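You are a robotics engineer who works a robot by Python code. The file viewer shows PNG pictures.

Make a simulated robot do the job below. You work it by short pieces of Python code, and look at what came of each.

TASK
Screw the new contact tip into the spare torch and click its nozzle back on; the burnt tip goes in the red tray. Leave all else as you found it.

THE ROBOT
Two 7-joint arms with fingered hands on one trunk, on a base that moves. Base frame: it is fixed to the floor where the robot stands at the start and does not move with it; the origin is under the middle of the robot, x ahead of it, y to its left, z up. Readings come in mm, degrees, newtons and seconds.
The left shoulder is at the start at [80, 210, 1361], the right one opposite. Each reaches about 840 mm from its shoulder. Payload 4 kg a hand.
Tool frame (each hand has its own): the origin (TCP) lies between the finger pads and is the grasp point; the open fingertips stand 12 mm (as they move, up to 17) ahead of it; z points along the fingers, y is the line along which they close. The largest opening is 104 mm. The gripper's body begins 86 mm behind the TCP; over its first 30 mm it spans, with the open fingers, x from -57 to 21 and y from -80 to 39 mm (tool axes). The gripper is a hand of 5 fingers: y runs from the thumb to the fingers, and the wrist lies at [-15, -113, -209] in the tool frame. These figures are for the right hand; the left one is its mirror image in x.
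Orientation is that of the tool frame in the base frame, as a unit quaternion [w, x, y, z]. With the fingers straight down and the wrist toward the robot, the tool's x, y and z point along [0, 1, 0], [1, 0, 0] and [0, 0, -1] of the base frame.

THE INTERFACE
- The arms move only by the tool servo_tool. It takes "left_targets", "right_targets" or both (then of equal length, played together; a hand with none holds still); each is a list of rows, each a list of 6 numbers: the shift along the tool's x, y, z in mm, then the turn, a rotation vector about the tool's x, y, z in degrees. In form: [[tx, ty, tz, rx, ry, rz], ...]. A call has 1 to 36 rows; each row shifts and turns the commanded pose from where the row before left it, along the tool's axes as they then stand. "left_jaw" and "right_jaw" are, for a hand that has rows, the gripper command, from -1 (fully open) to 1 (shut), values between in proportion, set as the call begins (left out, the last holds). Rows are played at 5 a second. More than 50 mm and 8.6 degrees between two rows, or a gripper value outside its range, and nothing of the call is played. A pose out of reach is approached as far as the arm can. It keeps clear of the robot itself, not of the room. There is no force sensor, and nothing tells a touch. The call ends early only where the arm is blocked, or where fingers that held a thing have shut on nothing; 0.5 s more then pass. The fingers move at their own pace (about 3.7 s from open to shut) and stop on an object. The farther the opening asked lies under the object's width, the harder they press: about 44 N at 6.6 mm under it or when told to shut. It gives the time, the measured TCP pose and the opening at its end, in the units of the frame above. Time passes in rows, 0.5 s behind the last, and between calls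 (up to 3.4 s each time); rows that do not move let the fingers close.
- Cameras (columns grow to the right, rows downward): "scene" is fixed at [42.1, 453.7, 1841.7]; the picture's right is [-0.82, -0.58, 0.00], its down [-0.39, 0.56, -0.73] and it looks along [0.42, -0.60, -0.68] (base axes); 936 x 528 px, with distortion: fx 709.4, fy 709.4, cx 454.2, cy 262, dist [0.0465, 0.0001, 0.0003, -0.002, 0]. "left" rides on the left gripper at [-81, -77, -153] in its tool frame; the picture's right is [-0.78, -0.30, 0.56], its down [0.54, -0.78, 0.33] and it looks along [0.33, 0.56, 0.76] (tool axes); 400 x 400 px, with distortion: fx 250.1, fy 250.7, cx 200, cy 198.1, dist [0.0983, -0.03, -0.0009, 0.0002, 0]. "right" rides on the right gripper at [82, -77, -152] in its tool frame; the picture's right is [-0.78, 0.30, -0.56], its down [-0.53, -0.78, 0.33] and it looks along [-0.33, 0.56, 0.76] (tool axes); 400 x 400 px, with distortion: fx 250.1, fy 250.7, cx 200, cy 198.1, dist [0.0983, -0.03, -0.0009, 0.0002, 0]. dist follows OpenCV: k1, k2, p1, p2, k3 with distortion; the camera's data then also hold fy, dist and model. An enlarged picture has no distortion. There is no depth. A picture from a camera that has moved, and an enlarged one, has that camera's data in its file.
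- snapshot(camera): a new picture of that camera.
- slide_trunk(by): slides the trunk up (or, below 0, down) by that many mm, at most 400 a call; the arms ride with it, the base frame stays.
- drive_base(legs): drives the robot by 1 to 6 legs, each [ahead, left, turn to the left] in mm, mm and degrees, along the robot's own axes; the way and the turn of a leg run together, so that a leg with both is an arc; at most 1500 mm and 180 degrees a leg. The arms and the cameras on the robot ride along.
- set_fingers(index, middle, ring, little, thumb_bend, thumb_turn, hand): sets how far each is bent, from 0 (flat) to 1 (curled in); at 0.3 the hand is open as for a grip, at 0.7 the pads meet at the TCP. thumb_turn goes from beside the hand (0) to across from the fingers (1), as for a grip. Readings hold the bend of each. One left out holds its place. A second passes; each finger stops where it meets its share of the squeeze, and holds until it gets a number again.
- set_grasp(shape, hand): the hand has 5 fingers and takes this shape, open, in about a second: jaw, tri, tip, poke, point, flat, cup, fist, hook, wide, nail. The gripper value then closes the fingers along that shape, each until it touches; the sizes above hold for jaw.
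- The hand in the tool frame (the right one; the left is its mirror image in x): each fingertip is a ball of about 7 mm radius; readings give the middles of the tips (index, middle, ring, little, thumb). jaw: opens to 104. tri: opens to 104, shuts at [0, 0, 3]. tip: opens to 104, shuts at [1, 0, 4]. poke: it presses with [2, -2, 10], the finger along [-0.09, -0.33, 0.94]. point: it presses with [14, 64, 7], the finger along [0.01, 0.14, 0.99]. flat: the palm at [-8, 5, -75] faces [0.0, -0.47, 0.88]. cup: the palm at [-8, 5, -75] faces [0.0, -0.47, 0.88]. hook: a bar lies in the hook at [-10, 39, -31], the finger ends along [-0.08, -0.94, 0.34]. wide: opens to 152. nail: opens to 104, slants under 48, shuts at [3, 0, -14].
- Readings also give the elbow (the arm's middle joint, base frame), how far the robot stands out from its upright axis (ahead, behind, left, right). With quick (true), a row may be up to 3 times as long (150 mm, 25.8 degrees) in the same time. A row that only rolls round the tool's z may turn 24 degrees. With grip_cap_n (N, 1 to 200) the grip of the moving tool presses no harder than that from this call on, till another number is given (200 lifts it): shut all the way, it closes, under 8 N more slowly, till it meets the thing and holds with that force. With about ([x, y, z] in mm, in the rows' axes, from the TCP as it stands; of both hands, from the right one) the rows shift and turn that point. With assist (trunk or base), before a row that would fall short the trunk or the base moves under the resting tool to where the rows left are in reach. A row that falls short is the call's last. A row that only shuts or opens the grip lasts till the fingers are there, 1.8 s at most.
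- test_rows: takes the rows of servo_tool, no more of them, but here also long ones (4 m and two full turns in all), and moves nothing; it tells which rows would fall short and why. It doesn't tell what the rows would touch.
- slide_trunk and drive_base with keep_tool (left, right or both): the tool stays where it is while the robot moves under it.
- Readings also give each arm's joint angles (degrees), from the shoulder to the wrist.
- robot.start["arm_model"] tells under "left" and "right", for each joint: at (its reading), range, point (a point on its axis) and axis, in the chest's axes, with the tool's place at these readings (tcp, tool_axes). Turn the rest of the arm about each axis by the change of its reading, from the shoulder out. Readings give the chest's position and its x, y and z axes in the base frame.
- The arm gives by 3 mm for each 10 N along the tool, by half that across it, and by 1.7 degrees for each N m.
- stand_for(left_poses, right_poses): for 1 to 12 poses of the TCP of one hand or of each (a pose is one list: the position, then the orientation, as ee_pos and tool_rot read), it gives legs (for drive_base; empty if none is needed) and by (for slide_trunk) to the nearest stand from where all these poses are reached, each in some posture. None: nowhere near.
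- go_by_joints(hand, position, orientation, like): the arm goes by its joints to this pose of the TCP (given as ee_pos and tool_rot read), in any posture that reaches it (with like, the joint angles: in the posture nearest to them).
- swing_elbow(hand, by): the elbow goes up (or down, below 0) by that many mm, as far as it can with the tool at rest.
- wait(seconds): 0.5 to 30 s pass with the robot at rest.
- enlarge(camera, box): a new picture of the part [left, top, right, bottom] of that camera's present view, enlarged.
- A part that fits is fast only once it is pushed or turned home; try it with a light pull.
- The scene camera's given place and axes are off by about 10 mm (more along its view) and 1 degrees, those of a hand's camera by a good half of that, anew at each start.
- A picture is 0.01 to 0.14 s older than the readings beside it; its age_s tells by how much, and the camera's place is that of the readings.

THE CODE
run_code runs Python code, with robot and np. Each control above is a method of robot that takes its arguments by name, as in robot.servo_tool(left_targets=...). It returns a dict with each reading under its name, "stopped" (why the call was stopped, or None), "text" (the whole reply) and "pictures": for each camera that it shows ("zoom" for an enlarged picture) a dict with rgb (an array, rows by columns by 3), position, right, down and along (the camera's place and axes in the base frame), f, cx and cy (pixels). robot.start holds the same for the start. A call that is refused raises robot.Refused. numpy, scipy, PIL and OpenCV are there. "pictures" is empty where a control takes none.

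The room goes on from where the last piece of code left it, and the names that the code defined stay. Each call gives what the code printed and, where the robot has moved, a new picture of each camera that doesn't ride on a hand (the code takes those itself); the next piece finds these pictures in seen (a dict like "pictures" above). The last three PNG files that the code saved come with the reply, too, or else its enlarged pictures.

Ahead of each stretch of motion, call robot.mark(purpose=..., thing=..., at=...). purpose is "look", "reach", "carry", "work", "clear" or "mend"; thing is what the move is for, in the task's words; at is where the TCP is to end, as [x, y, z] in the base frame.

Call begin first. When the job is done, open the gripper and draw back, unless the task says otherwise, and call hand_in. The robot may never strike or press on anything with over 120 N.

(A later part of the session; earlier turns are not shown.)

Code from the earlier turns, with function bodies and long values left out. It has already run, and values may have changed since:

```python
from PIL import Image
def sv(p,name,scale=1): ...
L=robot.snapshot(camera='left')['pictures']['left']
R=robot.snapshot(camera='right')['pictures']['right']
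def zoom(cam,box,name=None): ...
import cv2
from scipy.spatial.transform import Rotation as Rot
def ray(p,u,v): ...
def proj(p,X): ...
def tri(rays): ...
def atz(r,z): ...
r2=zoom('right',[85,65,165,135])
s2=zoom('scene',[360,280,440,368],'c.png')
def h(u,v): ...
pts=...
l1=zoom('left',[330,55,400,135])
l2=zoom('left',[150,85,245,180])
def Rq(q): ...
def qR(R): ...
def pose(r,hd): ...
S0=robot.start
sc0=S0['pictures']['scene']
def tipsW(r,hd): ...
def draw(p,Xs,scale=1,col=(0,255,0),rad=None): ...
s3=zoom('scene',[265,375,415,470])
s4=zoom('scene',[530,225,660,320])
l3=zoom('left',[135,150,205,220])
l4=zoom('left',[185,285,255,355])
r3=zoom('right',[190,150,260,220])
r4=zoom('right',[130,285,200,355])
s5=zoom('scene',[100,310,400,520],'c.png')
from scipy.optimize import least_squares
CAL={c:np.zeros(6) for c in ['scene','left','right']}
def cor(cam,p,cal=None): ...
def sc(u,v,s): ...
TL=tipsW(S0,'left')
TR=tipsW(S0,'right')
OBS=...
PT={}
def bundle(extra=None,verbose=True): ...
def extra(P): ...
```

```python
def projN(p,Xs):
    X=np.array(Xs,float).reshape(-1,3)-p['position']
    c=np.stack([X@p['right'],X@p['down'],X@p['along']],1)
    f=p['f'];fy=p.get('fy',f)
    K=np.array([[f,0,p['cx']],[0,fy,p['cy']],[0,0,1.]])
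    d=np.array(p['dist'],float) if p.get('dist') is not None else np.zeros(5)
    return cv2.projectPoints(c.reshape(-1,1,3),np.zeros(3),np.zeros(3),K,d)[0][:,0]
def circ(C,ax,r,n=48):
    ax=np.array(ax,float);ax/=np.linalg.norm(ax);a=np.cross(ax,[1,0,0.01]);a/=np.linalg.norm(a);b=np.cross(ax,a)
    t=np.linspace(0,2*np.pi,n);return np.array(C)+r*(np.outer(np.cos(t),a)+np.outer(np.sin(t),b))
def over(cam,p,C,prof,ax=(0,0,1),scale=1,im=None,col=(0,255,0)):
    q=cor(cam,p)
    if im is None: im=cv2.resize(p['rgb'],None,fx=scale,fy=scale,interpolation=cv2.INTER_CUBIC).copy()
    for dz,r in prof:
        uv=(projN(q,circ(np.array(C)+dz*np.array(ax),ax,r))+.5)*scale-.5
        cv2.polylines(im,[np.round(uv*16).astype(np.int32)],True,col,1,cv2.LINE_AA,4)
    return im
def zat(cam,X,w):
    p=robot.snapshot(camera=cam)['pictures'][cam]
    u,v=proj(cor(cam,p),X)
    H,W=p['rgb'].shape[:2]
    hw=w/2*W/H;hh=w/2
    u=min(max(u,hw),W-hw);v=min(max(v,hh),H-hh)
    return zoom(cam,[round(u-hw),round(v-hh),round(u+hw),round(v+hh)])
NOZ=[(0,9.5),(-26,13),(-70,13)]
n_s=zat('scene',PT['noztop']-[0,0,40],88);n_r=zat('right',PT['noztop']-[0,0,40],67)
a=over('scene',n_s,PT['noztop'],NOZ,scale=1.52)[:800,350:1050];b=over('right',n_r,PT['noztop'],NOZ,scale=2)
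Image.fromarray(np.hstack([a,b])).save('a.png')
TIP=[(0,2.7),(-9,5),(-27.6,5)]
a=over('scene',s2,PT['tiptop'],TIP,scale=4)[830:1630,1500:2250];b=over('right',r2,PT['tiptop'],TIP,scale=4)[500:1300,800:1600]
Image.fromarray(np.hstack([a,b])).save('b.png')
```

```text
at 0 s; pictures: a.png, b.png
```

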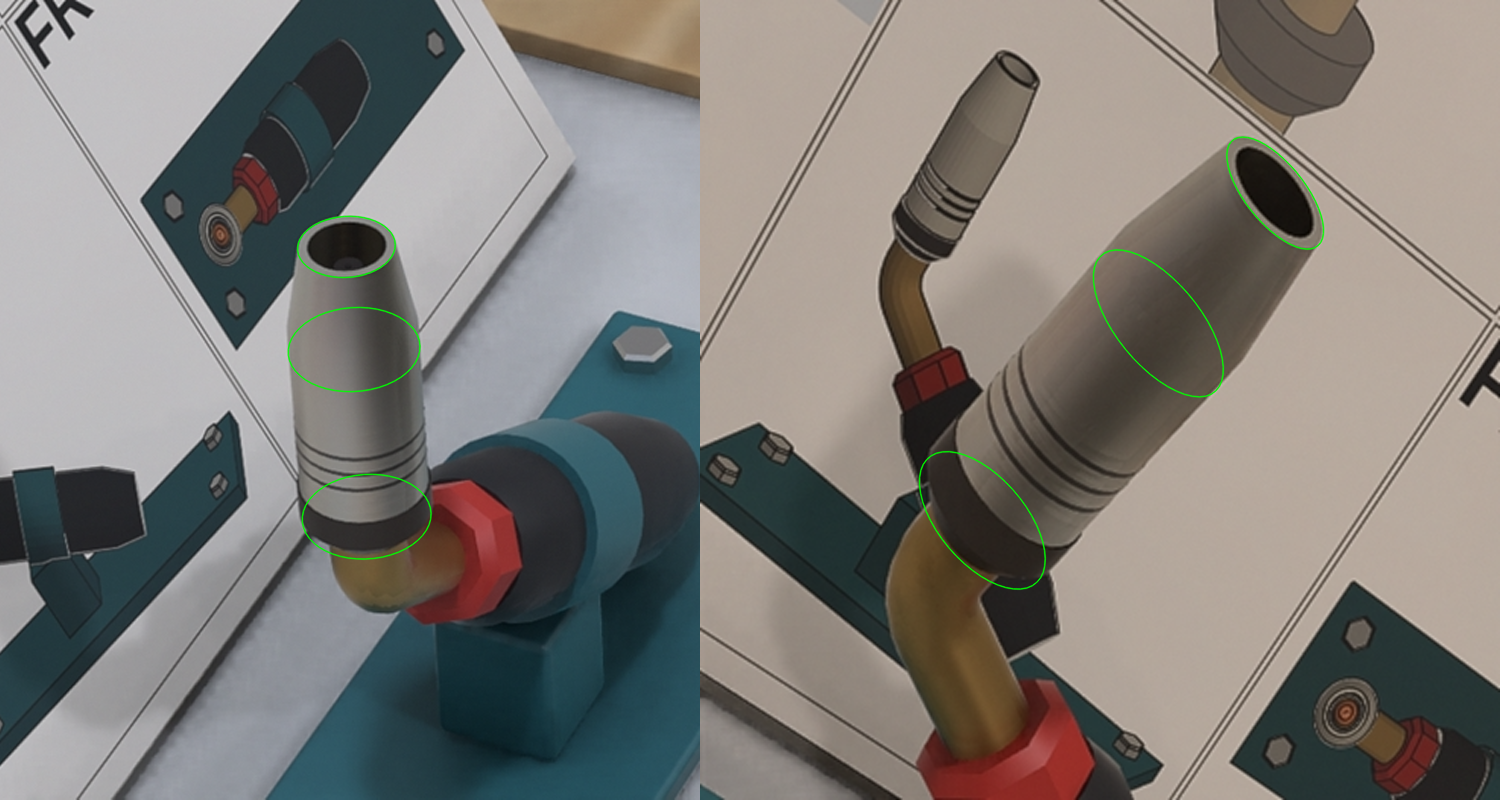

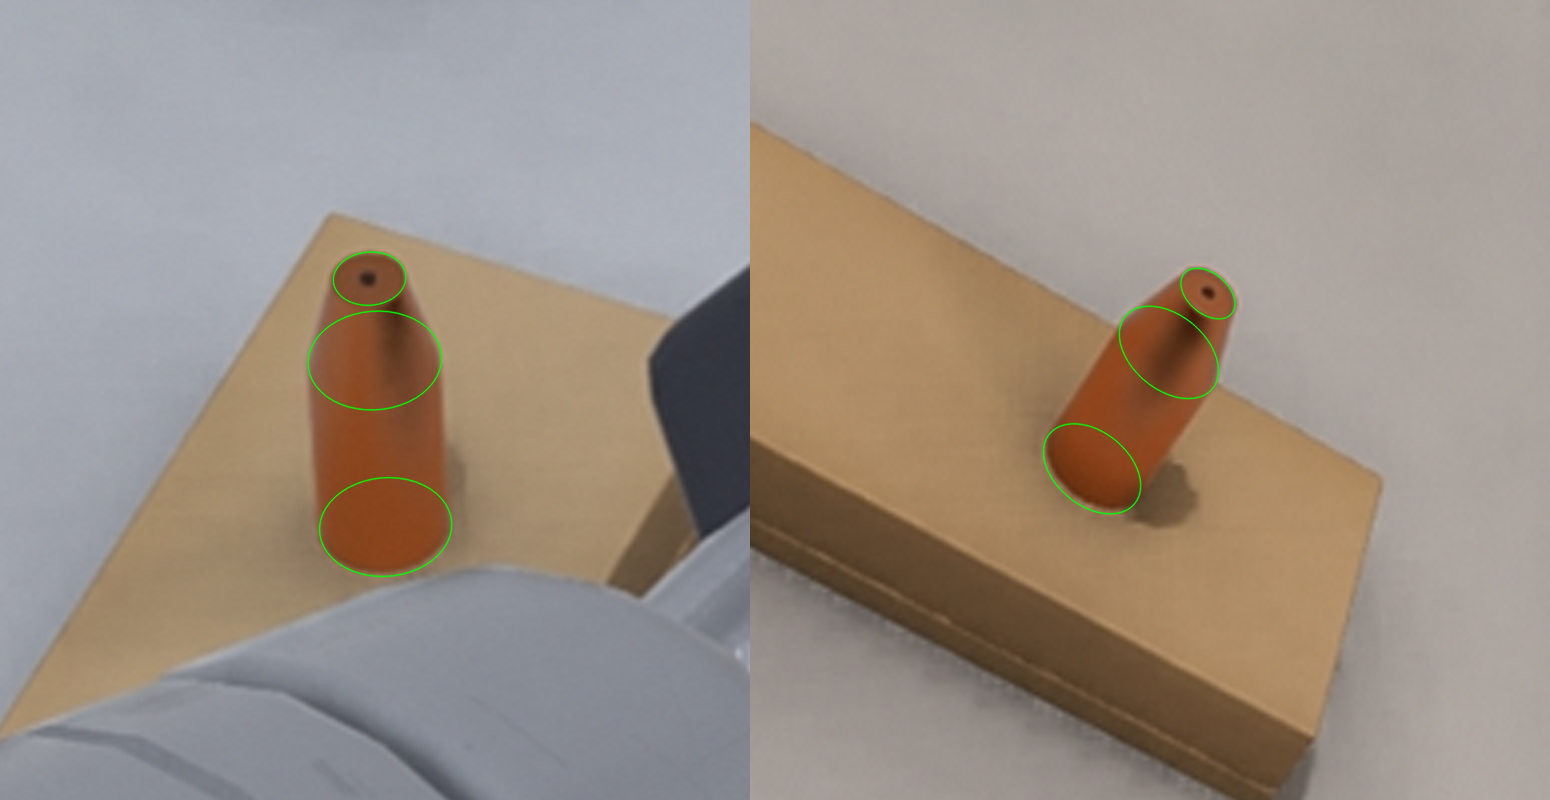

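```python
print('cardTR',tri([ray(cor('scene',sc0),338,94),ray(cor('right',R),*h(703,48))]))
print('cardBR',tri([ray(cor('scene',sc0),410,214),ray(cor('right',R),*h(528,272))]))
X,_=tri([ray(cor('scene',sc0),338,94),ray(cor('right',R),*h(703,48))])
print('cardTL',atz(ray(cor('scene',sc0),211,209),X[2]))
print('table far corner',atz(ray(cor('scene',sc0),586,80),877))
AM=S0['arm_model']
def fk(hd,q,full=False):
    m=AM[hd];Rr=np.eye(3);t=np.zeros(3);ps=[];axs=[]
    for i in range(7):
        a=np.array(m['axis'][i]);a=a/np.linalg.norm(a);p=np.array(m['point'][i])
        ps.append(Rr@p+t);axs.append(Rr@a)
        Ri=cv2.Rodrigues(a*np.radians(q[i]-m['at'][i]))[0]
        t=t+Rr@(p-Ri@p);Rr=Rr@Ri
    P=Rr@np.array(m['tcp'])+t;O=Rr@np.array(m['tool_axes']).T
    return (P,O,np.array(ps),np.array(axs)) if full else (P,O)
RD=np.array([[0,1,0],[1,0,0],[0,0,-1.]]).T
def Rz(a): return Rot.from_euler('z',a,degrees=True).as_matrix()
def down(yaw): return Rz(yaw)@RD
def row(p0,R0,p1,R1): return list(map(float,R0.T@(np.array(p1)-p0)))+list(map(float,np.degrees(Rot.from_matrix(R0.T@R1).as_rotvec())))
p0,R0=pose(S0,'right')
for tgt in [(560,-200,1045)]:
  for sg in (1,-1):
    rows=[row(p0,R0,tgt,down(0))]+[[0,0,0,0,0,-sg*10]]*24
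    t=robot.test_rows(right_targets=rows);print(t['text'])
print(t.keys())
```

```text
cardTR (array([ 982.28647652, -463.12504118, 1142.95251464]), [0.1151531075201266, 0.1151531075201899])
cardBR (array([ 835.41105117, -495.7604973 ,  887.19358783]), [2.508012576446764, 2.5080125764463874])
cardTL [ 891.85902054  -63.64707036 1142.95251464]
table far corner [  815.68846071 -1285.01336519   877.        ]
right hand would fall short: row 19, 20, 21, 22, 23, 24, 25 (row 19: joint 3, 4, 6, 7 at its end (1 is at the shoulder); short by 1.0 mm and 5.0 degrees; another posture of the arm reaches the last pose; with assist the robot looks for a place from which the rows are in reach)
right fingertips at the last pose, as now bent (base frame): [[534.0, -252.0, 1042.0], [519.0, -245.0, 1041.0], [504.0, -236.0, 1045.0], [492.0, -227.0, 1064.0], [587.0, -148.0, 1043.0]]
right hand would fall short: row 19, 20, 21, 22, 23, 24, 25 (row 19: joint 6, 7 at its end (1 is at the shoulder); short by 2.0 mm and 7.0 degrees; another posture of the arm reaches the last pose; with assist the robot looks for a place from which the rows are in reach)
right fingertips at the last pose, as now bent (base frame): [[523.0, -152.0, 1042.0], [538.0, -143.0, 1041.0], [552.0, -134.0, 1045.0], [566.0, -128.0, 1064.0], [587.0, -250.0, 1043.0]]
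dict_keys(['stopped', 'text', 'right hand would fall short', 'right fingertips at the last pose, as now bent (base frame)', 'pictures'])
at 0 s; pictures: scene
```

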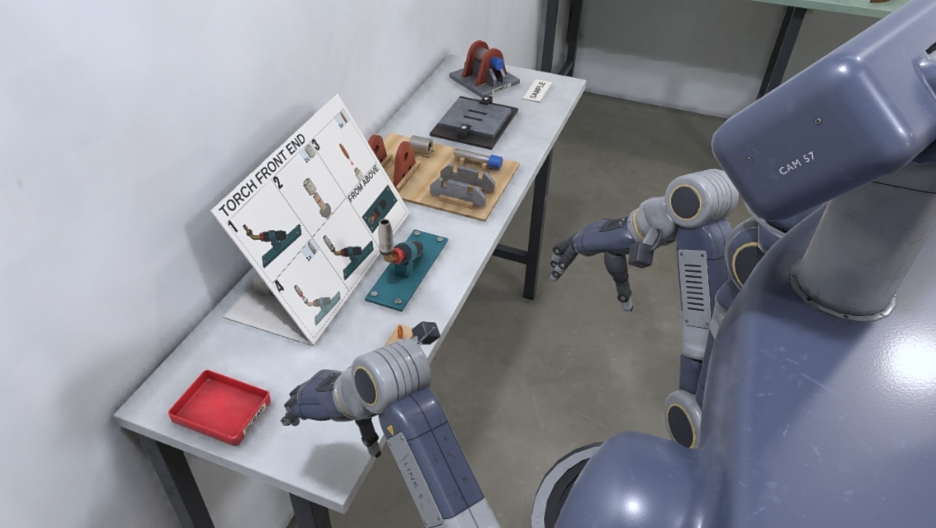

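```python
B=np.array([150,-76,0])
pl,Rl=pose(S0,'left')
T=PT['noztop']-B
for yaw in (-25,-40):
    a=np.array([T[0],T[1],1034]);b=a+[0,0,90]
    print(robot.test_rows(left_targets=[row(pl,Rl,b,down(yaw)),row(b,down(yaw),a-[0,0,15],down(yaw))])['text'])
tray=np.array([764,93,905])-B
for lean in (0,15,25):
    Rt=Rz(35)@Rot.from_euler('y',-lean,degrees=True).as_matrix()@RD
    print(lean,robot.test_rows(right_targets=[row(p0,R0,tray,Rt)])['text'])
nt=np.array([622,-196,908])-B
for yaw in (0,45,90):
    print(yaw,robot.test_rows(right_targets=[row(p0,R0,nt,down(yaw))])['text'])
```

```text
every row is in reach
left fingertips at the last pose, as now bent (base frame): [[613.0, -229.0, 1017.0], [621.0, -214.0, 1016.0], [629.0, -199.0, 1020.0], [633.0, -184.0, 1039.0], [509.0, -174.0, 1018.0]]
every row is in reach
left fingertips at the last pose, as now bent (base frame): [[603.0, -241.0, 1017.0], [615.0, -228.0, 1016.0], [627.0, -216.0, 1020.0], [634.0, -202.0, 1039.0], [518.0, -161.0, 1018.0]]
0 right hand would fall short: row 1 (row 1: the arm would meet the other arm; short by 129.0 mm and 8.0 degrees; the last pose is in reach with the trunk moved by -150.0 mm; with assist the robot looks for a place from which the rows are in reach)
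right fingertips at the last pose, as now bent (base frame): [[656.0, 208.0, 901.0], [666.0, 194.0, 900.0], [676.0, 180.0, 904.0], [683.0, 167.0, 923.0], [563.0, 136.0, 902.0]]
15 right hand would fall short: row 1 (row 1: the arm would meet the other arm; short by 100.0 mm and 6.0 degrees; the last pose is in reach with the trunk moved by -150.0 mm; with assist the robot looks for a place from which the rows are in reach)
right fingertips at the last pose, as now bent (base frame): [[655.0, 207.0, 916.0], [666.0, 194.0, 915.0], [675.0, 179.0, 919.0], [678.0, 163.0, 937.0], [566.0, 137.0, 887.0]]
25 right hand would fall short: row 1 (row 1: the arm would meet the other arm; short by 67.0 mm and 5.0 degrees; the last pose is in reach with the trunk moved by 50.0 mm; with assist the robot looks for a place from which the rows are in reach)
right fingertips at the last pose, as now bent (base frame): [[652.0, 205.0, 926.0], [663.0, 192.0, 925.0], [672.0, 177.0, 929.0], [672.0, 159.0, 945.0], [569.0, 139.0, 877.0]]
0 every row is in reach
right fingertips at the last pose, as now bent (base frame): [[528.0, -113.0, 905.0], [529.0, -130.0, 904.0], [529.0, -147.0, 908.0], [527.0, -162.0, 927.0], [411.0, -119.0, 906.0]]
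45 every row is in reach
right fingertips at the last pose, as now bent (base frame): [[506.0, -74.0, 905.0], [519.0, -86.0, 904.0], [531.0, -98.0, 908.0], [540.0, -110.0, 927.0], [428.0, -161.0, 906.0]]
90 every row is in reach
right fingertips at the last pose, as now bent (base frame): [[464.0, -61.0, 905.0], [481.0, -60.0, 904.0], [498.0, -60.0, 908.0], [513.0, -62.0, 927.0], [470.0, -178.0, 906.0]]
at 0 s; pictures: scene
```

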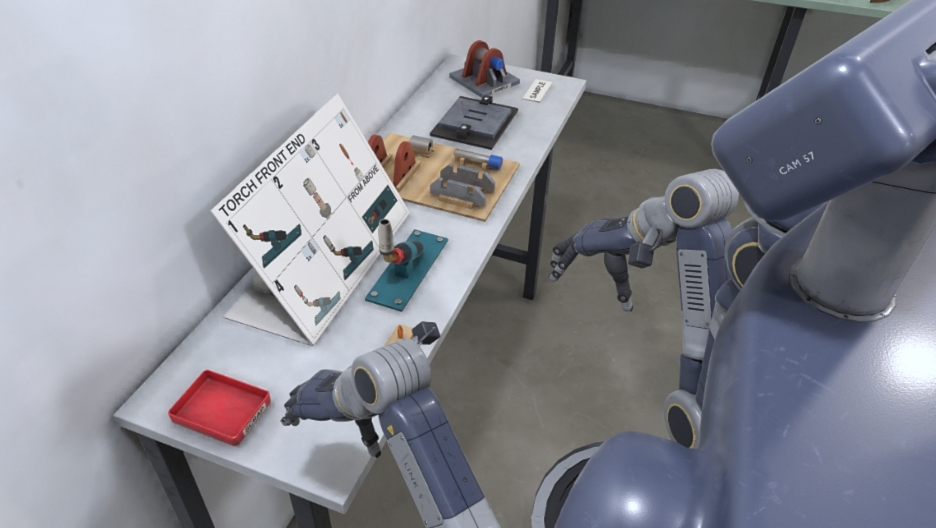

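```python
from scipy.interpolate import PchipInterpolator
ST={'r':S0}
def show(r,hds=('left','right')):
    print('t',r['time'],'stopped',r['stopped'],'base',r['robot x, y, heading'],'chest',r['chest position'])
    for hd in hds:
        p,Rm=pose(r,hd);yaw=np.degrees(np.arctan2(Rm[1,1],Rm[0,1]))
        print(' ',hd,p,'yaw %.1f'%yaw,'z-axis',Rm[:,2].round(4),'w',r[hd+'_width'],'q',r[hd+'_joint angles']);print('    tips',r[hd+'_fingertips'],r[hd+'_bend'])
robot.mark(purpose='reach',thing='nozzle of the spare torch',at=[713,-276,1034])
r=robot.drive_base(legs=[[148,-76,0]]);ST['r']=r;show(r)
r=robot.set_grasp(shape='tri',hand='left');ST['r']=r;show(r)
print(r['stands out'])
```

```text
t 2.1 stopped None base [151.1, -76.8, -0.2] chest [155.0, -77.1, 1360.4]
  left [ 6.5330e+02 -3.0000e-01  1.0301e+03] yaw -0.1 z-axis [-0.0028  0.     -1.    ] w 103.6 q [-15.5, 19.3, -6.7, 101.5, -11.2, -86.1, 19.9]
    tips [[-5.7, 58.7, 2.6], [10.9, 59.3, 3.8], [27.9, 59.6, -0.1], [42.9, 56.6, -19.4], [-0.4, -58.7, 2.0]] [0.3, 0.3, 0.3, 0.3, 0.3, 0.97]
  right [ 468.7 -363.6 1112.3] yaw -0.2 z-axis [ 0.      0.0028 -1.    ] w 104.0 q [17.6, 5.7, 19.6, 142.1, 21.9, -115.2, -22.4]
    tips [[5.9, 57.8, 3.2], [-10.4, 58.5, 4.0], [-27.5, 58.6, 0.4], [-43.0, 57.0, -19.7], [-0.3, -59.3, 2.0]] [0.3, 0.3, 0.3, 0.3, 0.3, 0.97]
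t 3.0 stopped None base [151.0, -76.7, -0.2] chest [152.7, -76.9, 1361.0]
  left [ 651.    -1.1 1032.2] yaw -0.1 z-axis [-0.0014 -0.0014 -1.    ] w 102.0 q [-15.6, 19.3, -6.7, 101.5, -11.2, -86.0, 19.9]
    tips [[-8.4, 58.6, 2.9], [9.2, 59.1, 3.8], [25.3, -7.1, -49.9], [35.9, -10.8, -55.3], [-0.4, -58.7, 2.0]] [0.31, 0.3, 0.92, 0.92, 0.3, 0.97]
  right [ 468.8 -362.2 1114.6] yaw -0.2 z-axis [ 0.      0.0028 -1.    ] w 104.0 q [17.6, 5.7, 19.6, 142.1, 21.8, -115.2, -22.4]
    tips [[5.9, 57.8, 3.2], [-10.4, 58.5, 4.0], [-27.5, 58.6, 0.4], [-43.0, 57.0, -19.7], [-0.3, -59.3, 2.0]] [0.3, 0.3, 0.3, 0.3, 0.3, 0.97]
[577.0, 270.0, 289.0, 349.0]
at 3 s; pictures: scene
```

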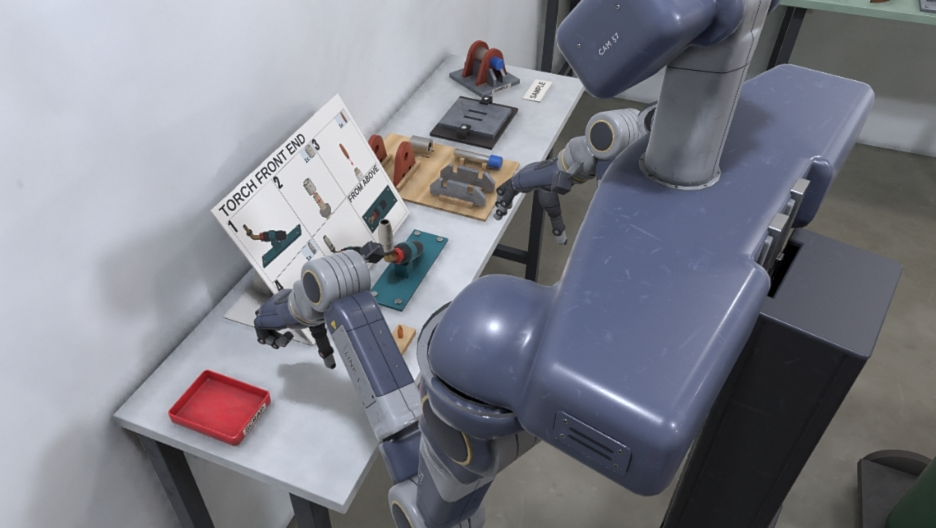

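```python
np.set_printoptions(suppress=True,linewidth=160)
def grid(ims,name,cols=3):
    H=max(i.shape[0] for i in ims);W=max(i.shape[1] for i in ims)
    rows=(len(ims)+cols-1)//cols;G=np.zeros((rows*H,min(cols,len(ims))*W,3),np.uint8)
    for k,i in enumerate(ims): G[k//cols*H:k//cols*H+i.shape[0],k%cols*W:k%cols*W+i.shape[1]]=i
    Image.fromarray(G).save(name)
ra=zat('right',PT['noztop']-[0,0,25],90);rb=zat('right',(PT['boltA']+PT['boltB'])/2,67);rc=zat('right',(PT['tiptop']+PT['hole'])/2,100)
grid([draw(cor('right',p),list(PT.values()),2) for p in (ra,rb,rc)],'a.png',2)
```

```text
at 3 s; pictures: a.png
```

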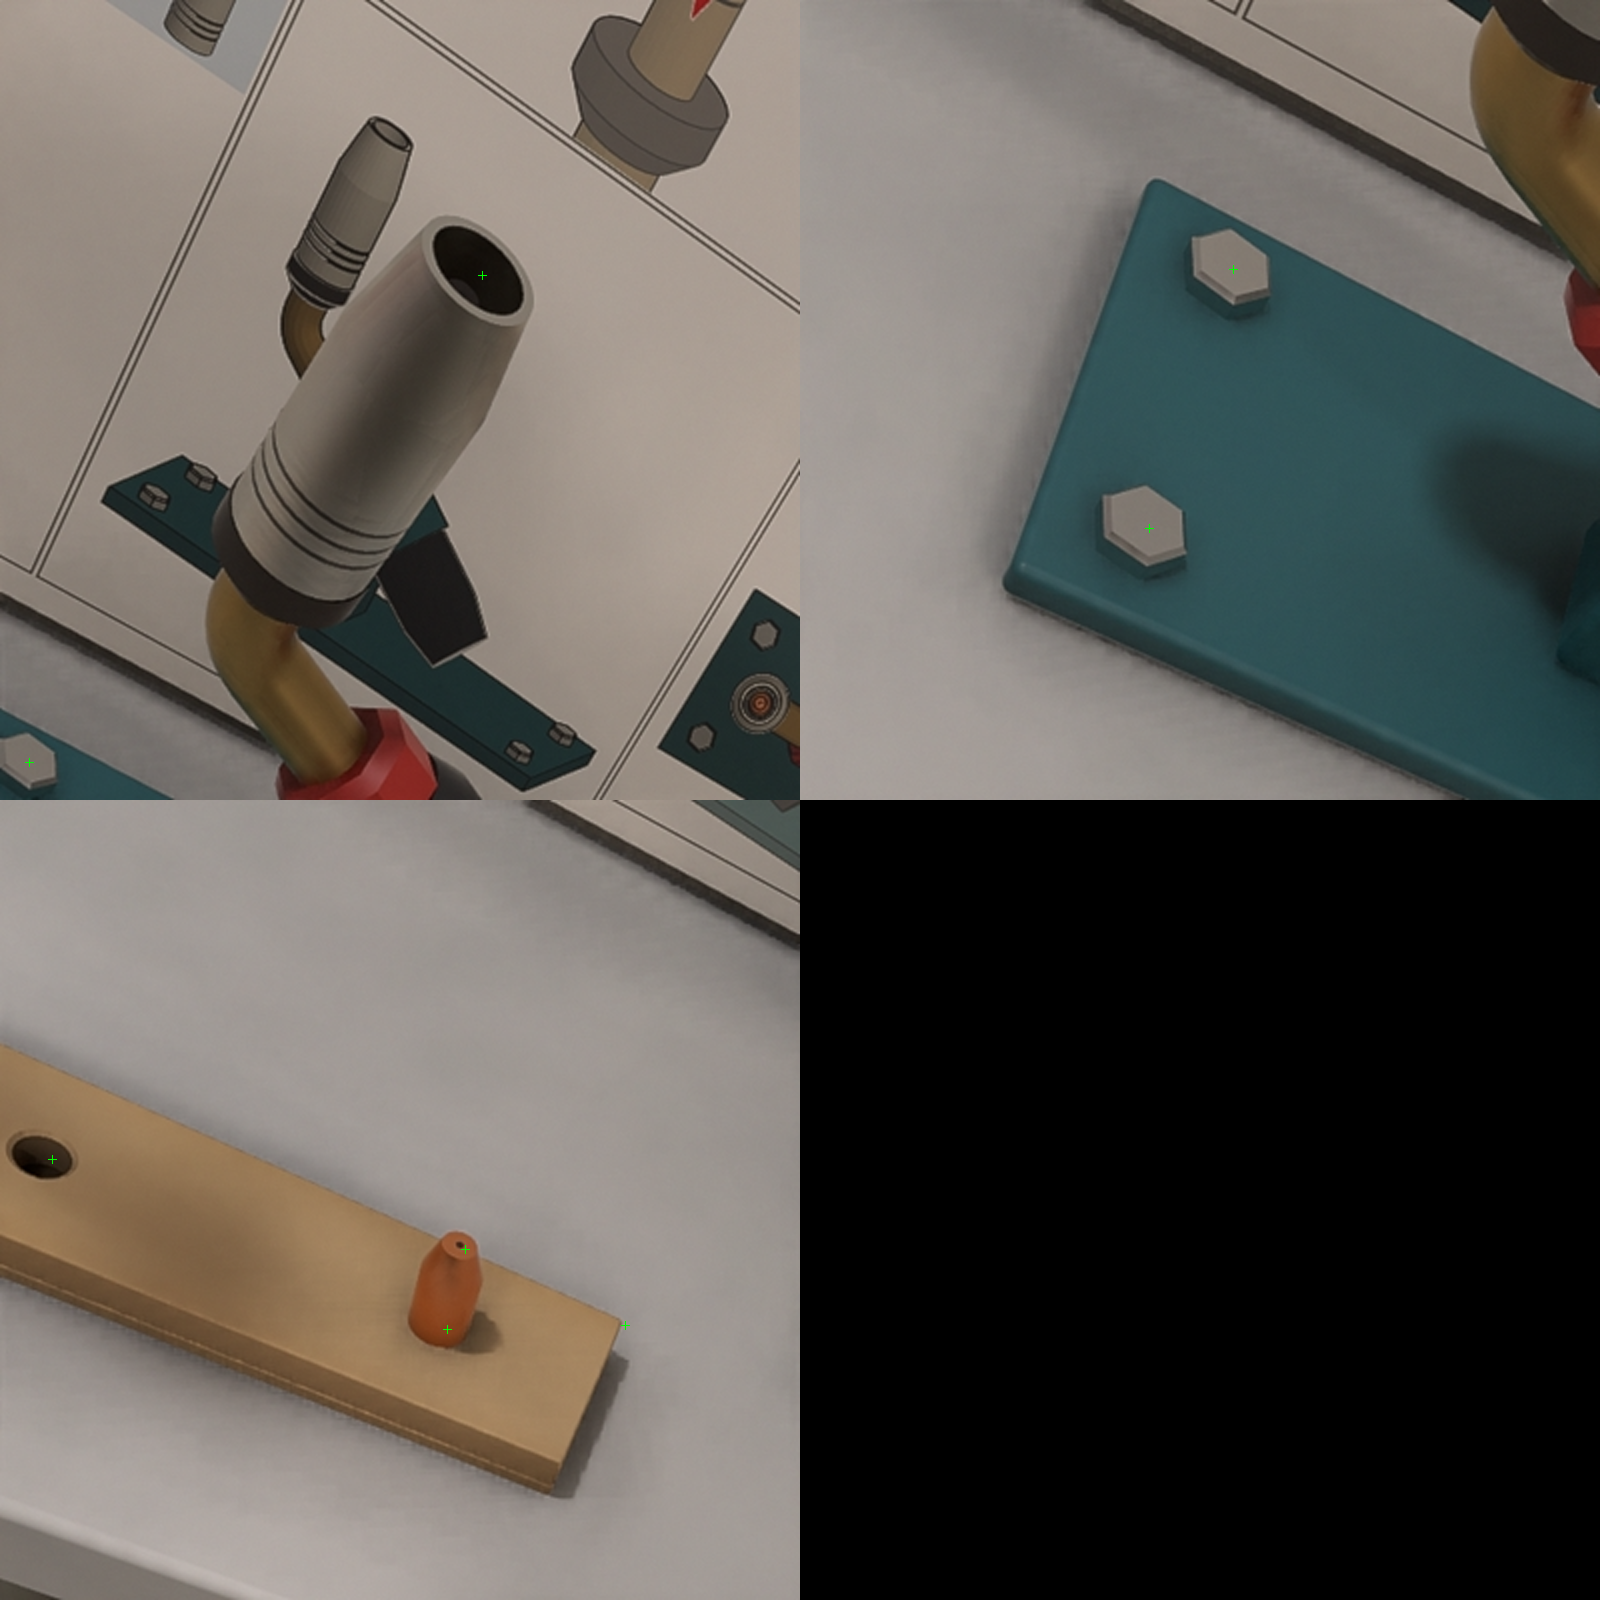

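```python
OBS+=[('right',ra,*h(478,270),'noztop',.5),('right',rb,*h(431,262),'boltA',.6),('right',rb,*h(345,524),'boltB',.6),('right',rc,*h(460,445),'tiptop',.6),('right',rc,*h(42,354),'hole',.6),('right',rc,*h(620,521),'blockcorner',.7)]
bundle(extra,False);print(PT['noztop'],PT['tiptop'])
def G(w): return float(np.clip(1-2*w/104,-1,1))
def plan(hd,wps,n=None,vmax=40,wmax=7.5,start=None):
    p0,R0=start if start is not None else pose(ST['r'],hd)
    P=[p0]+[np.array(w[0],float) for w in wps];Rs=[R0]+[w[1] for w in wps]
    V=[Rot.from_matrix(Rs[i].T@Rs[i+1]).as_rotvec() for i in range(len(wps))]
    d=[max(np.linalg.norm(P[i+1]-P[i])/vmax,np.degrees(np.linalg.norm(V[i]))/wmax,1e-3) for i in range(len(wps))]
    s=np.concatenate([[0],np.cumsum(d)]);f=PchipInterpolator(s,np.array(P))
    if n is None: n=int(np.ceil(s[-1]*1.1))+2
    w=np.ones(n)
    if n>2: w[0]=.45;w[-1]=.3
    if n>4: w[-2]=.7;w[1]=.85
    u=np.concatenate([[0],np.cumsum(w)])/w.sum()*s[-1]
    rows=[];pp,RR=p0,R0
    for x in u[1:]:
        i=min(np.searchsorted(s,x,side='right')-1,len(wps)-1)
        R1=Rs[i]@Rot.from_rotvec(V[i]*(x-s[i])/d[i]).as_matrix();p1=f(min(x,s[-1]))
        rows.append(row(pp,RR,p1,R1));pp,RR=p1,R1
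    return rows
def servo(hds=None,**kw):
    r=robot.servo_tool(**kw);ST['r']=r
    show(r,hds or [x for x in('left','right') if x+'_targets' in kw]);return r
YL=-35
N=PT['noztop'].copy()
rows=plan('left',[([685,-150,1080],down(-19)),([N[0],N[1],1088],down(YL))])
print(len(rows),robot.test_rows(left_targets=rows)['text'])
r=servo(left_targets=rows,left_jaw=G(54))
la=zat('left',N-[0,0,10],130);ra=zat('right',N,130)
tl=tipsW(r,'left')
grid([draw(cor('left',la),[N]+tl,2),draw(cor('right',ra),[N]+tl,2,rad=7)],'a.png')
```

```text
{'scene': array([ -1.71, -11.5 ,  -6.1 ,   0.88,  -0.04,  -0.44]), 'left': array([ 3.04, -0.59, -7.7 ,  0.06, -0.53, -0.33]), 'right': array([ 8.35, -4.82, -3.93,  0.18,  0.26, -0.35])} cost 15.610586289228266
[ 712.44267606 -274.4735806  1063.81931223] [ 622.08415024 -195.16915663  920.25884775]
10 every row is in reach
left fingertips at the last pose, as now bent (base frame): [[756.0, -313.0, 1084.0], [766.0, -300.0, 1083.0], [721.0, -249.0, 1137.0], [725.0, -239.0, 1142.0], [665.0, -240.0, 1085.0]]
t 6.2 stopped None base [151.0, -76.8, -0.2] chest [154.3, -78.0, 1361.0]
  left [ 714.7 -275.1 1085.4] yaw -34.8 z-axis [-0.0035 -0.0019 -1.    ] w 53.3 q [-34.0, 56.8, -12.8, 53.2, 5.1, -72.4, 10.1]
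    tips [[-8.1, 34.0, 3.5], [8.8, 33.8, 3.6], [25.0, -6.8, -55.2], [37.1, -7.8, -61.8], [0.3, -35.5, 3.4]] [0.49, 0.5, 0.95, 0.96, 0.5, 1.0]
at 6 s; pictures: scene, a.png
```

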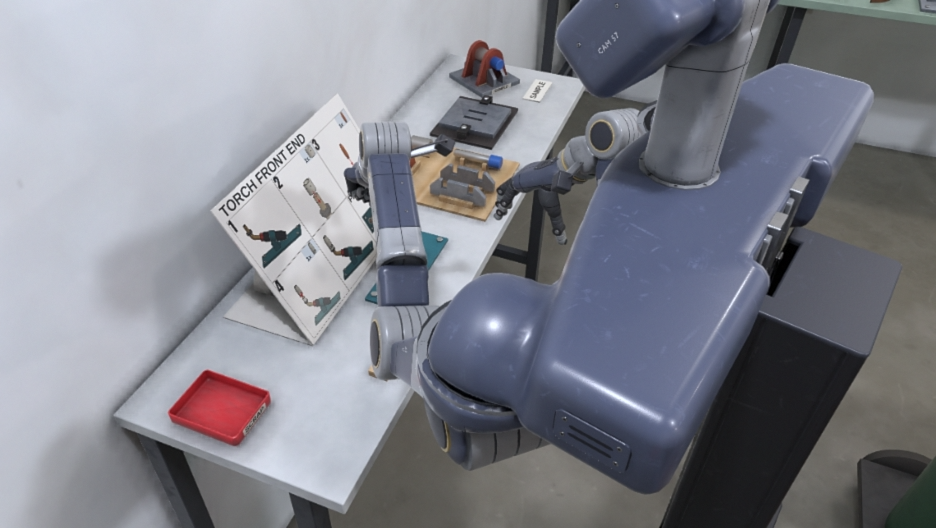

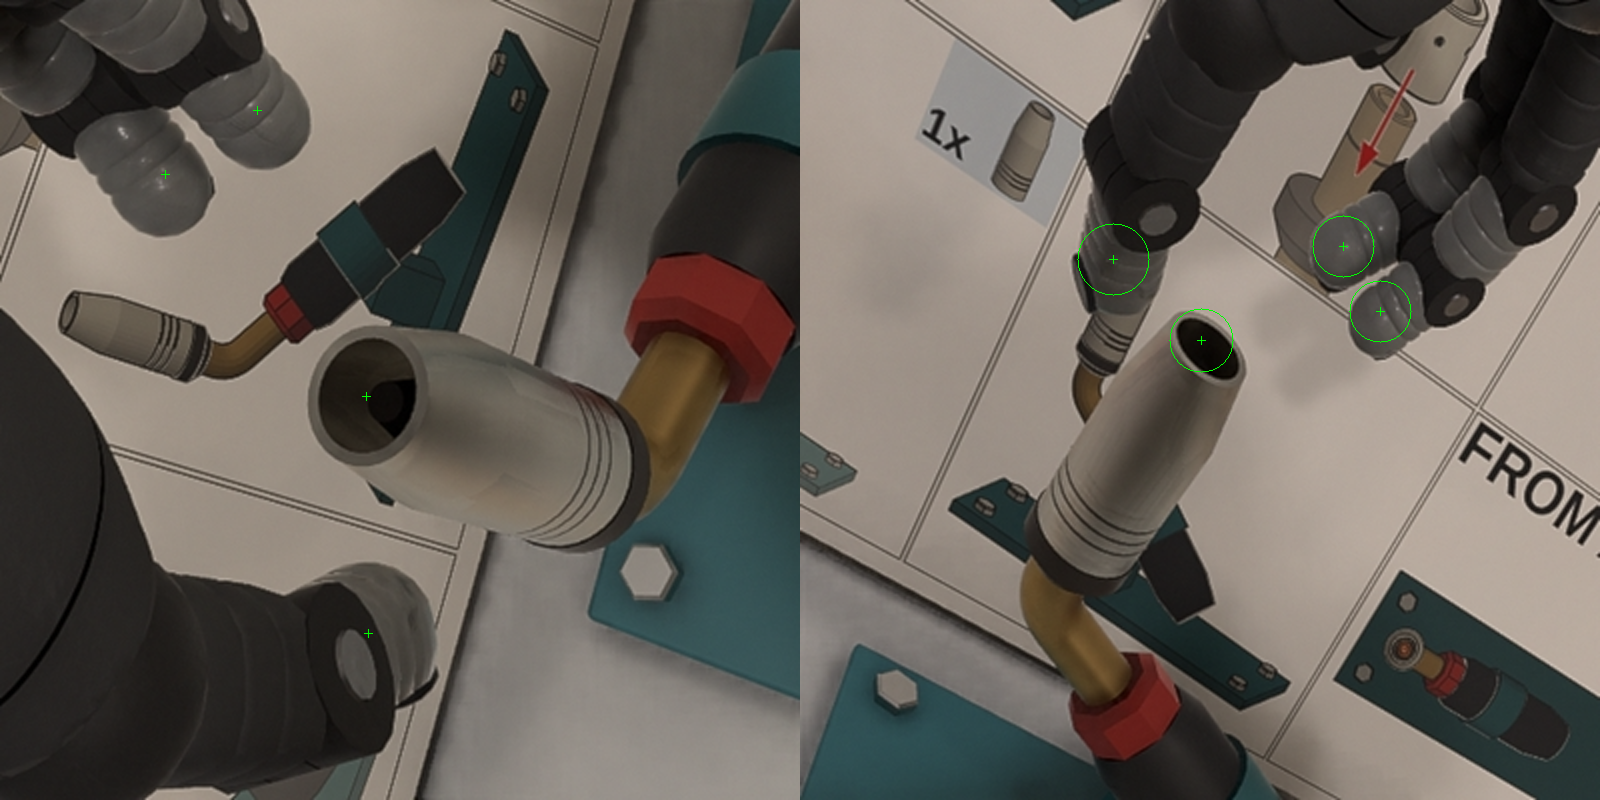

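```python
s=robot.snapshot(camera='left');print(s.keys());print(s['text'])
def camtool(hd,r,p):
    P,Rm=pose(r,hd);C=np.array([p['right'],p['down'],p['along']]).T
    return Rm.T@(p['position']-P),Rm.T@C
CT={'left':camtool('left',S0,L),'right':camtool('right',S0,R)};print(CT)
def toolfrom(hd,p):
    C=np.array([p['right'],p['down'],p['along']]).T;Rm=C@CT[hd][1].T
    U,_,Vt=np.linalg.svd(Rm);Rm=U@Vt
    return p['position']-Rm@CT[hd][0],Rm
print(toolfrom('left',la),toolfrom('left',s['pictures']['left']))
print(toolfrom('right',ra),toolfrom('right',robot.snapshot(camera='right')['pictures']['right']),pose(r,'right'))
la=zat('left',N-[0,0,10],130);ra=zat('right',N,130)
pp,RR=toolfrom('left',la);tl=[pp+RR@np.array(t) for t in r['left_fingertips']]
grid([draw(cor('left',la),[N]+tl,2),draw(cor('right',ra),[N]+tl,2,rad=7)],'a.png')
```

```text
dict_keys(['stopped', 'text', 'taken', 'pictures'])
taken
{'left': (array([ -80.51554388,  -75.91554388, -152.27904449]), array([[-0.7752118 ,  0.53586983,  0.33467634],
       [-0.2961118 , -0.77623017,  0.55667634],
       [ 0.55801642,  0.33234064,  0.76034077]])), 'right': (array([  81.62881144,  -79.6       , -151.46969051]), array([[-0.77472179, -0.53513732, -0.33695226],
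       [ 0.2955    , -0.7773    ,  0.5553    ],
       [-0.55899381,  0.3305875 ,  0.76034986]]))}
(array([ 713.70095552, -273.47263138, 1084.83598442]), array([[ 0.56840089,  0.82274704, -0.00278069],
       [ 0.8227387 , -0.56840766, -0.00370969],
       [-0.0046327 , -0.00017919, -0.99998925]])) (array([ 713.70095552, -273.47263138, 1084.83598442]), array([[ 0.56840089,  0.82274704, -0.00278069],
       [ 0.8227387 , -0.56840766, -0.00370969],
       [-0.0046327 , -0.00017919, -0.99998925]]))
(array([ 470.77704441, -364.890009  , 1113.67486882]), array([[ 0.00322939,  0.99999333, -0.00170868],
       [ 0.99998711, -0.00322267,  0.00392339],
       [ 0.00391786, -0.00172133, -0.99999084]])) (array([ 470.77704441, -364.890009  , 1113.67486882]), array([[ 0.00322939,  0.99999333, -0.00170868],
       [ 0.99998711, -0.00322267,  0.00392339],
       [ 0.00391786, -0.00172133, -0.99999084]])) (array([ 469. , -363.6, 1115.2]), array([[ 0.00282884,  0.999996  ,  0.000004  ],
       [ 0.999992  , -0.00282884,  0.00282884],
       [ 0.00282884, -0.000004  , -0.999996  ]]))
at 6 s; pictures: a.png
```

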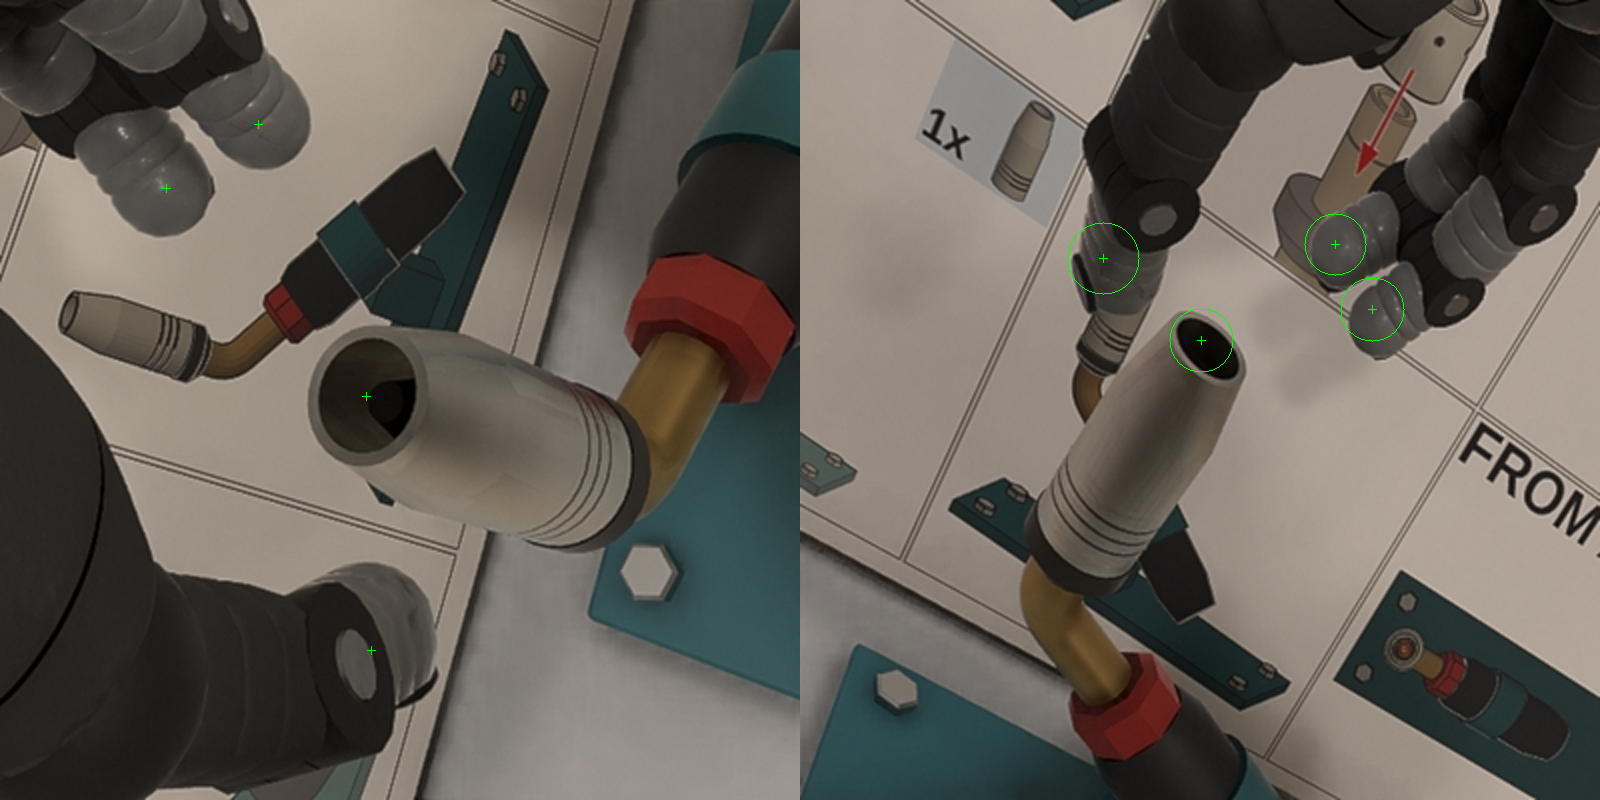

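```python
CMD={'left':(pp.copy(),down(-34.8))}
def mv(hd,wps,jaw=None,n=None,pre=0,post=0,vmax=40,wmax=7.5,test=False,**kw):
    rows=[[0.]*6]*pre+plan(hd,wps,n,vmax,wmax,start=CMD[hd])+[[0.]*6]*post
    if test: print(len(rows),robot.test_rows(**{hd+'_targets':rows})['text']);return
    a={hd+'_targets':rows}
    if jaw is not None: a[hd+'_jaw']=jaw
    r=servo(**a,**kw);CMD[hd]=(np.array(wps[-1][0],float),wps[-1][1])
    print('    cmd',CMD[hd][0].round(1),'meas-cmd',(pose(r,hd)[0]-CMD[hd][0]).round(1));return r
def grip(hd,jaw,n=1,**kw):
    r=servo(**{hd+'_targets':[[0.]*6]*n,hd+'_jaw':jaw},**kw);print('    meas-cmd',(pose(r,hd)[0]-CMD[hd][0]).round(1));return r
OBS+=[('left',la,*h(368,396),'noztop',1.),('left',la,*h(647,572),'boltA',1.2),('right',ra,*h(407,348),'noztop',1.),('right',ra,*h(97,689),'boltA',1.2)]
r=mv('left',[([N[0]-.2,N[1],1034],down(-34.8))],jaw=G(40),n=5)
r=grip('left',1,2)
la=zat('left',N-[0,0,30],130);ra=zat('right',N-[0,0,25],110)
grid([draw(cor('left',la),[N],2),draw(cor('right',ra),[N],2)],'a.png')
print(toolfrom('left',la)[0],ra['position'])
G0=(la,ra)
```

```text
t 7.6 stopped None base [151.0, -76.8, -0.2] chest [154.3, -78.0, 1361.0]
  left [ 712.4 -275.8 1035.3] yaw -34.8 z-axis [-0.0035 -0.0019 -1.    ] w 39.5 q [-34.2, 52.8, -13.2, 50.3, 4.3, -65.6, 10.7]
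    tips [[-8.7, 27.5, 3.8], [8.6, 26.2, 3.8], [25.0, -6.8, -55.2], [35.5, -8.4, -61.1], [-0.5, -29.2, 2.8]] [0.54, 0.55, 0.95, 0.96, 0.55, 1.0]
    cmd [ 712.2 -274.5 1034. ] meas-cmd [ 0.2 -1.3  1.3]
t 9.5 stopped None base [151.0, -76.7, -0.2] chest [154.1, -76.5, 1360.8]
  left [ 710.1 -276.4 1035.3] yaw -35.2 z-axis [-0.0018 -0.0009 -1.    ] w 11.4 q [-34.3, 52.7, -13.3, 50.5, 4.4, -65.7, 10.5]
    tips [[-13.3, 11.0, 3.9], [10.6, 15.5, 4.4], [24.4, -7.7, -61.8], [36.3, -8.6, -67.9], [2.8, -16.1, 1.2]] [0.66, 0.64, 1.0, 1.0, 0.62, 1.0]
    meas-cmd [-2.1 -1.9  1.3]
[ 709.59160082 -275.6658849  1036.15515274] [ 389.2 -283.7 1266.1]
at 10 s; pictures: scene, a.png
```

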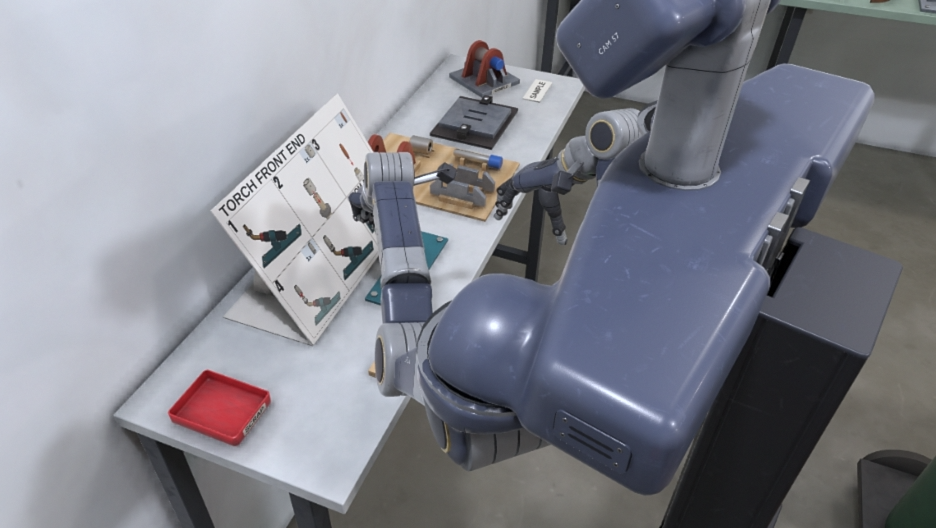

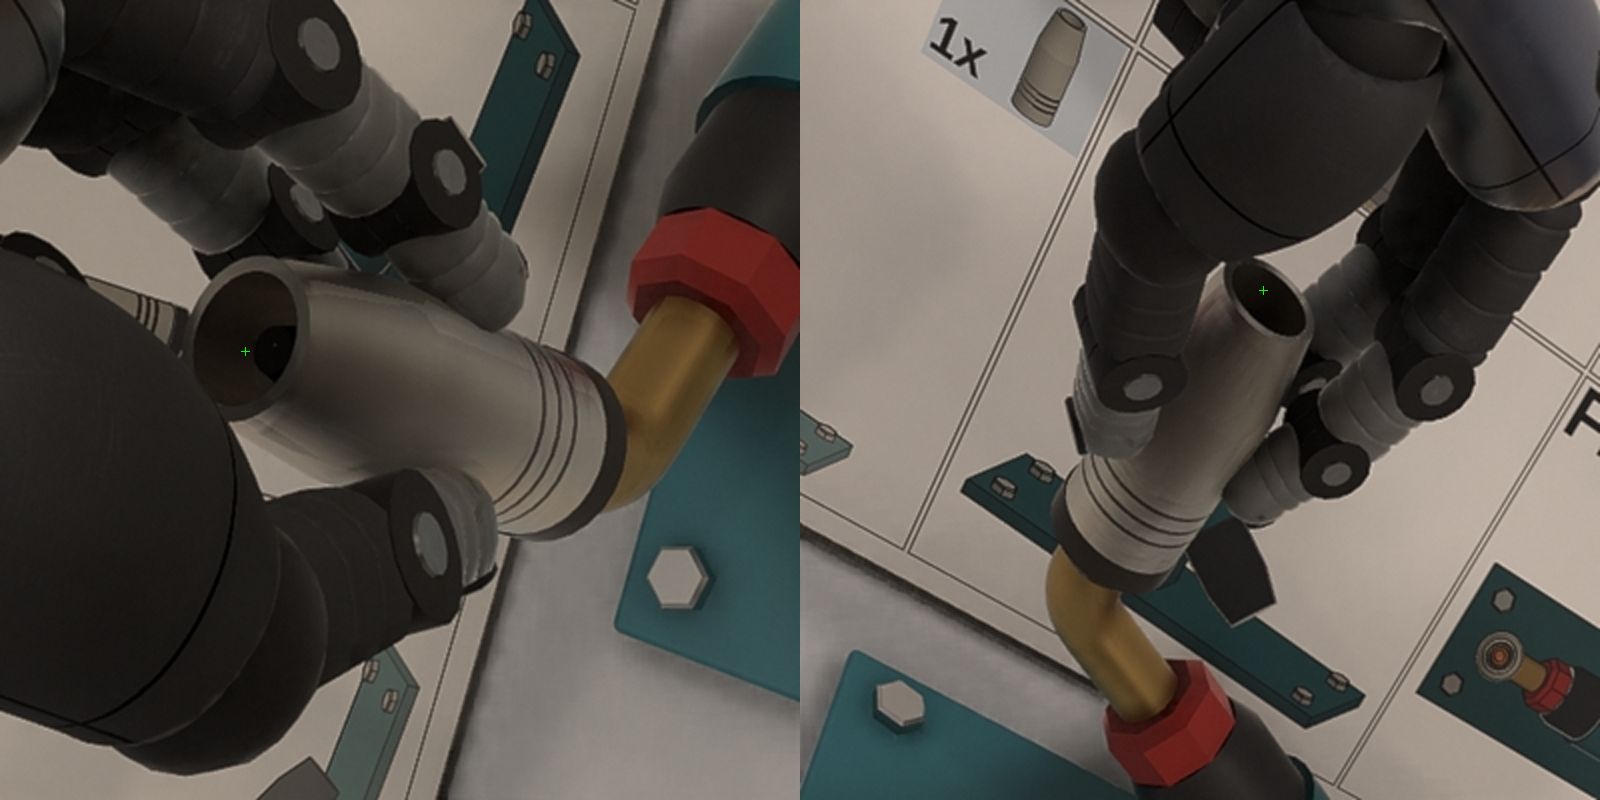

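```python
CT={'left':(np.array([-81.3,-77,-152.5]),CT['left'][1]),'right':(np.array([81.7,-77.2,-152.]),CT['right'][1])}
def at_pose(hd,p,P,Rm):
    q=dict(p);q['position']=P+Rm@CT[hd][0];q['right'],q['down'],q['along']=(Rm@CT[hd][1]).T;return q
def intool(hd,p): return cor(hd,at_pose(hd,p,np.zeros(3),np.eye(3)))
lpre=[o for o in OBS if o[0]=='left' and isinstance(o[4],str) and o[4]=='noztop'][0][1]
for z in (19,21,23):
    a=atz(ray(intool('left',lpre),*h(368,396)),z)
    d=down(-34.8).T@(CMD['left'][0]-pp)
    b=atz(ray(intool('left',la),*h(249,338)),z-d[2])
    print(a.round(1),'expected',(a-d).round(1),'seen',b.round(1))
def fkW(r,hd):
    P,O=fk(hd,r[hd+'_joint angles']);A=np.array(r['chest axes']).T
    return np.array(r['chest position'])+A@P
```

```text
[-3.3 -2.5 19. ] expected [ -1.6  -1.9 -31.8] seen [ -1.8  -0.8 -31.8]
[-2.3 -1.6 21. ] expected [ -0.7  -1.  -29.8] seen [ -0.5   0.5 -29.8]
[-1.4 -0.7 23. ] expected [  0.3  -0.1 -27.8] seen [  0.9   1.8 -27.8]
at 10 s; pictures: none, as the robot has not moved
```

```python
robot.mark(purpose='work',thing='nozzle',at=[711,-274.5,1110])
NOZ_GRIP=np.array([710.8,-274.7,1034])
r=mv('left',[(NOZ_GRIP+[0,0,3],down(-34.8)),(NOZ_GRIP+[0,0,20],down(-34.8))],n=7)
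def two(X,wl=130,wr=110,name='a.png',marks=()):
    la=zat('left',X,wl);ra=zat('right',X,wr)
    grid([draw(cor('left',la),marks,2),draw(cor('right',ra),marks,2)],name);return la,ra
la,ra=two(N-[0,0,20])
print(toolfrom('left',la)[0])
```

```text
t 11.3 stopped None base [151.0, -76.7, -0.2] chest [155.8, -78.6, 1361.0]
  left [ 711.5 -275.6 1055.1] yaw -35.0 z-axis [ 0.0018  0.0009 -1.    ] w 9.4 q [-34.1, 53.8, -13.1, 52.6, 4.4, -68.6, 10.3]
    tips [[-11.5, 15.8, 4.4], [10.4, 11.4, 4.3], [24.9, -4.5, -66.1], [37.5, -6.4, -69.6], [-7.6, -14.7, 1.1]] [0.62, 0.67, 1.0, 1.0, 0.63, 0.98]
    cmd [ 710.8 -274.7 1054. ] meas-cmd [ 0.7 -0.9  1.1]
[ 713.48685723 -273.87398285 1055.43084822]
at 11 s; pictures: scene, a.png
```

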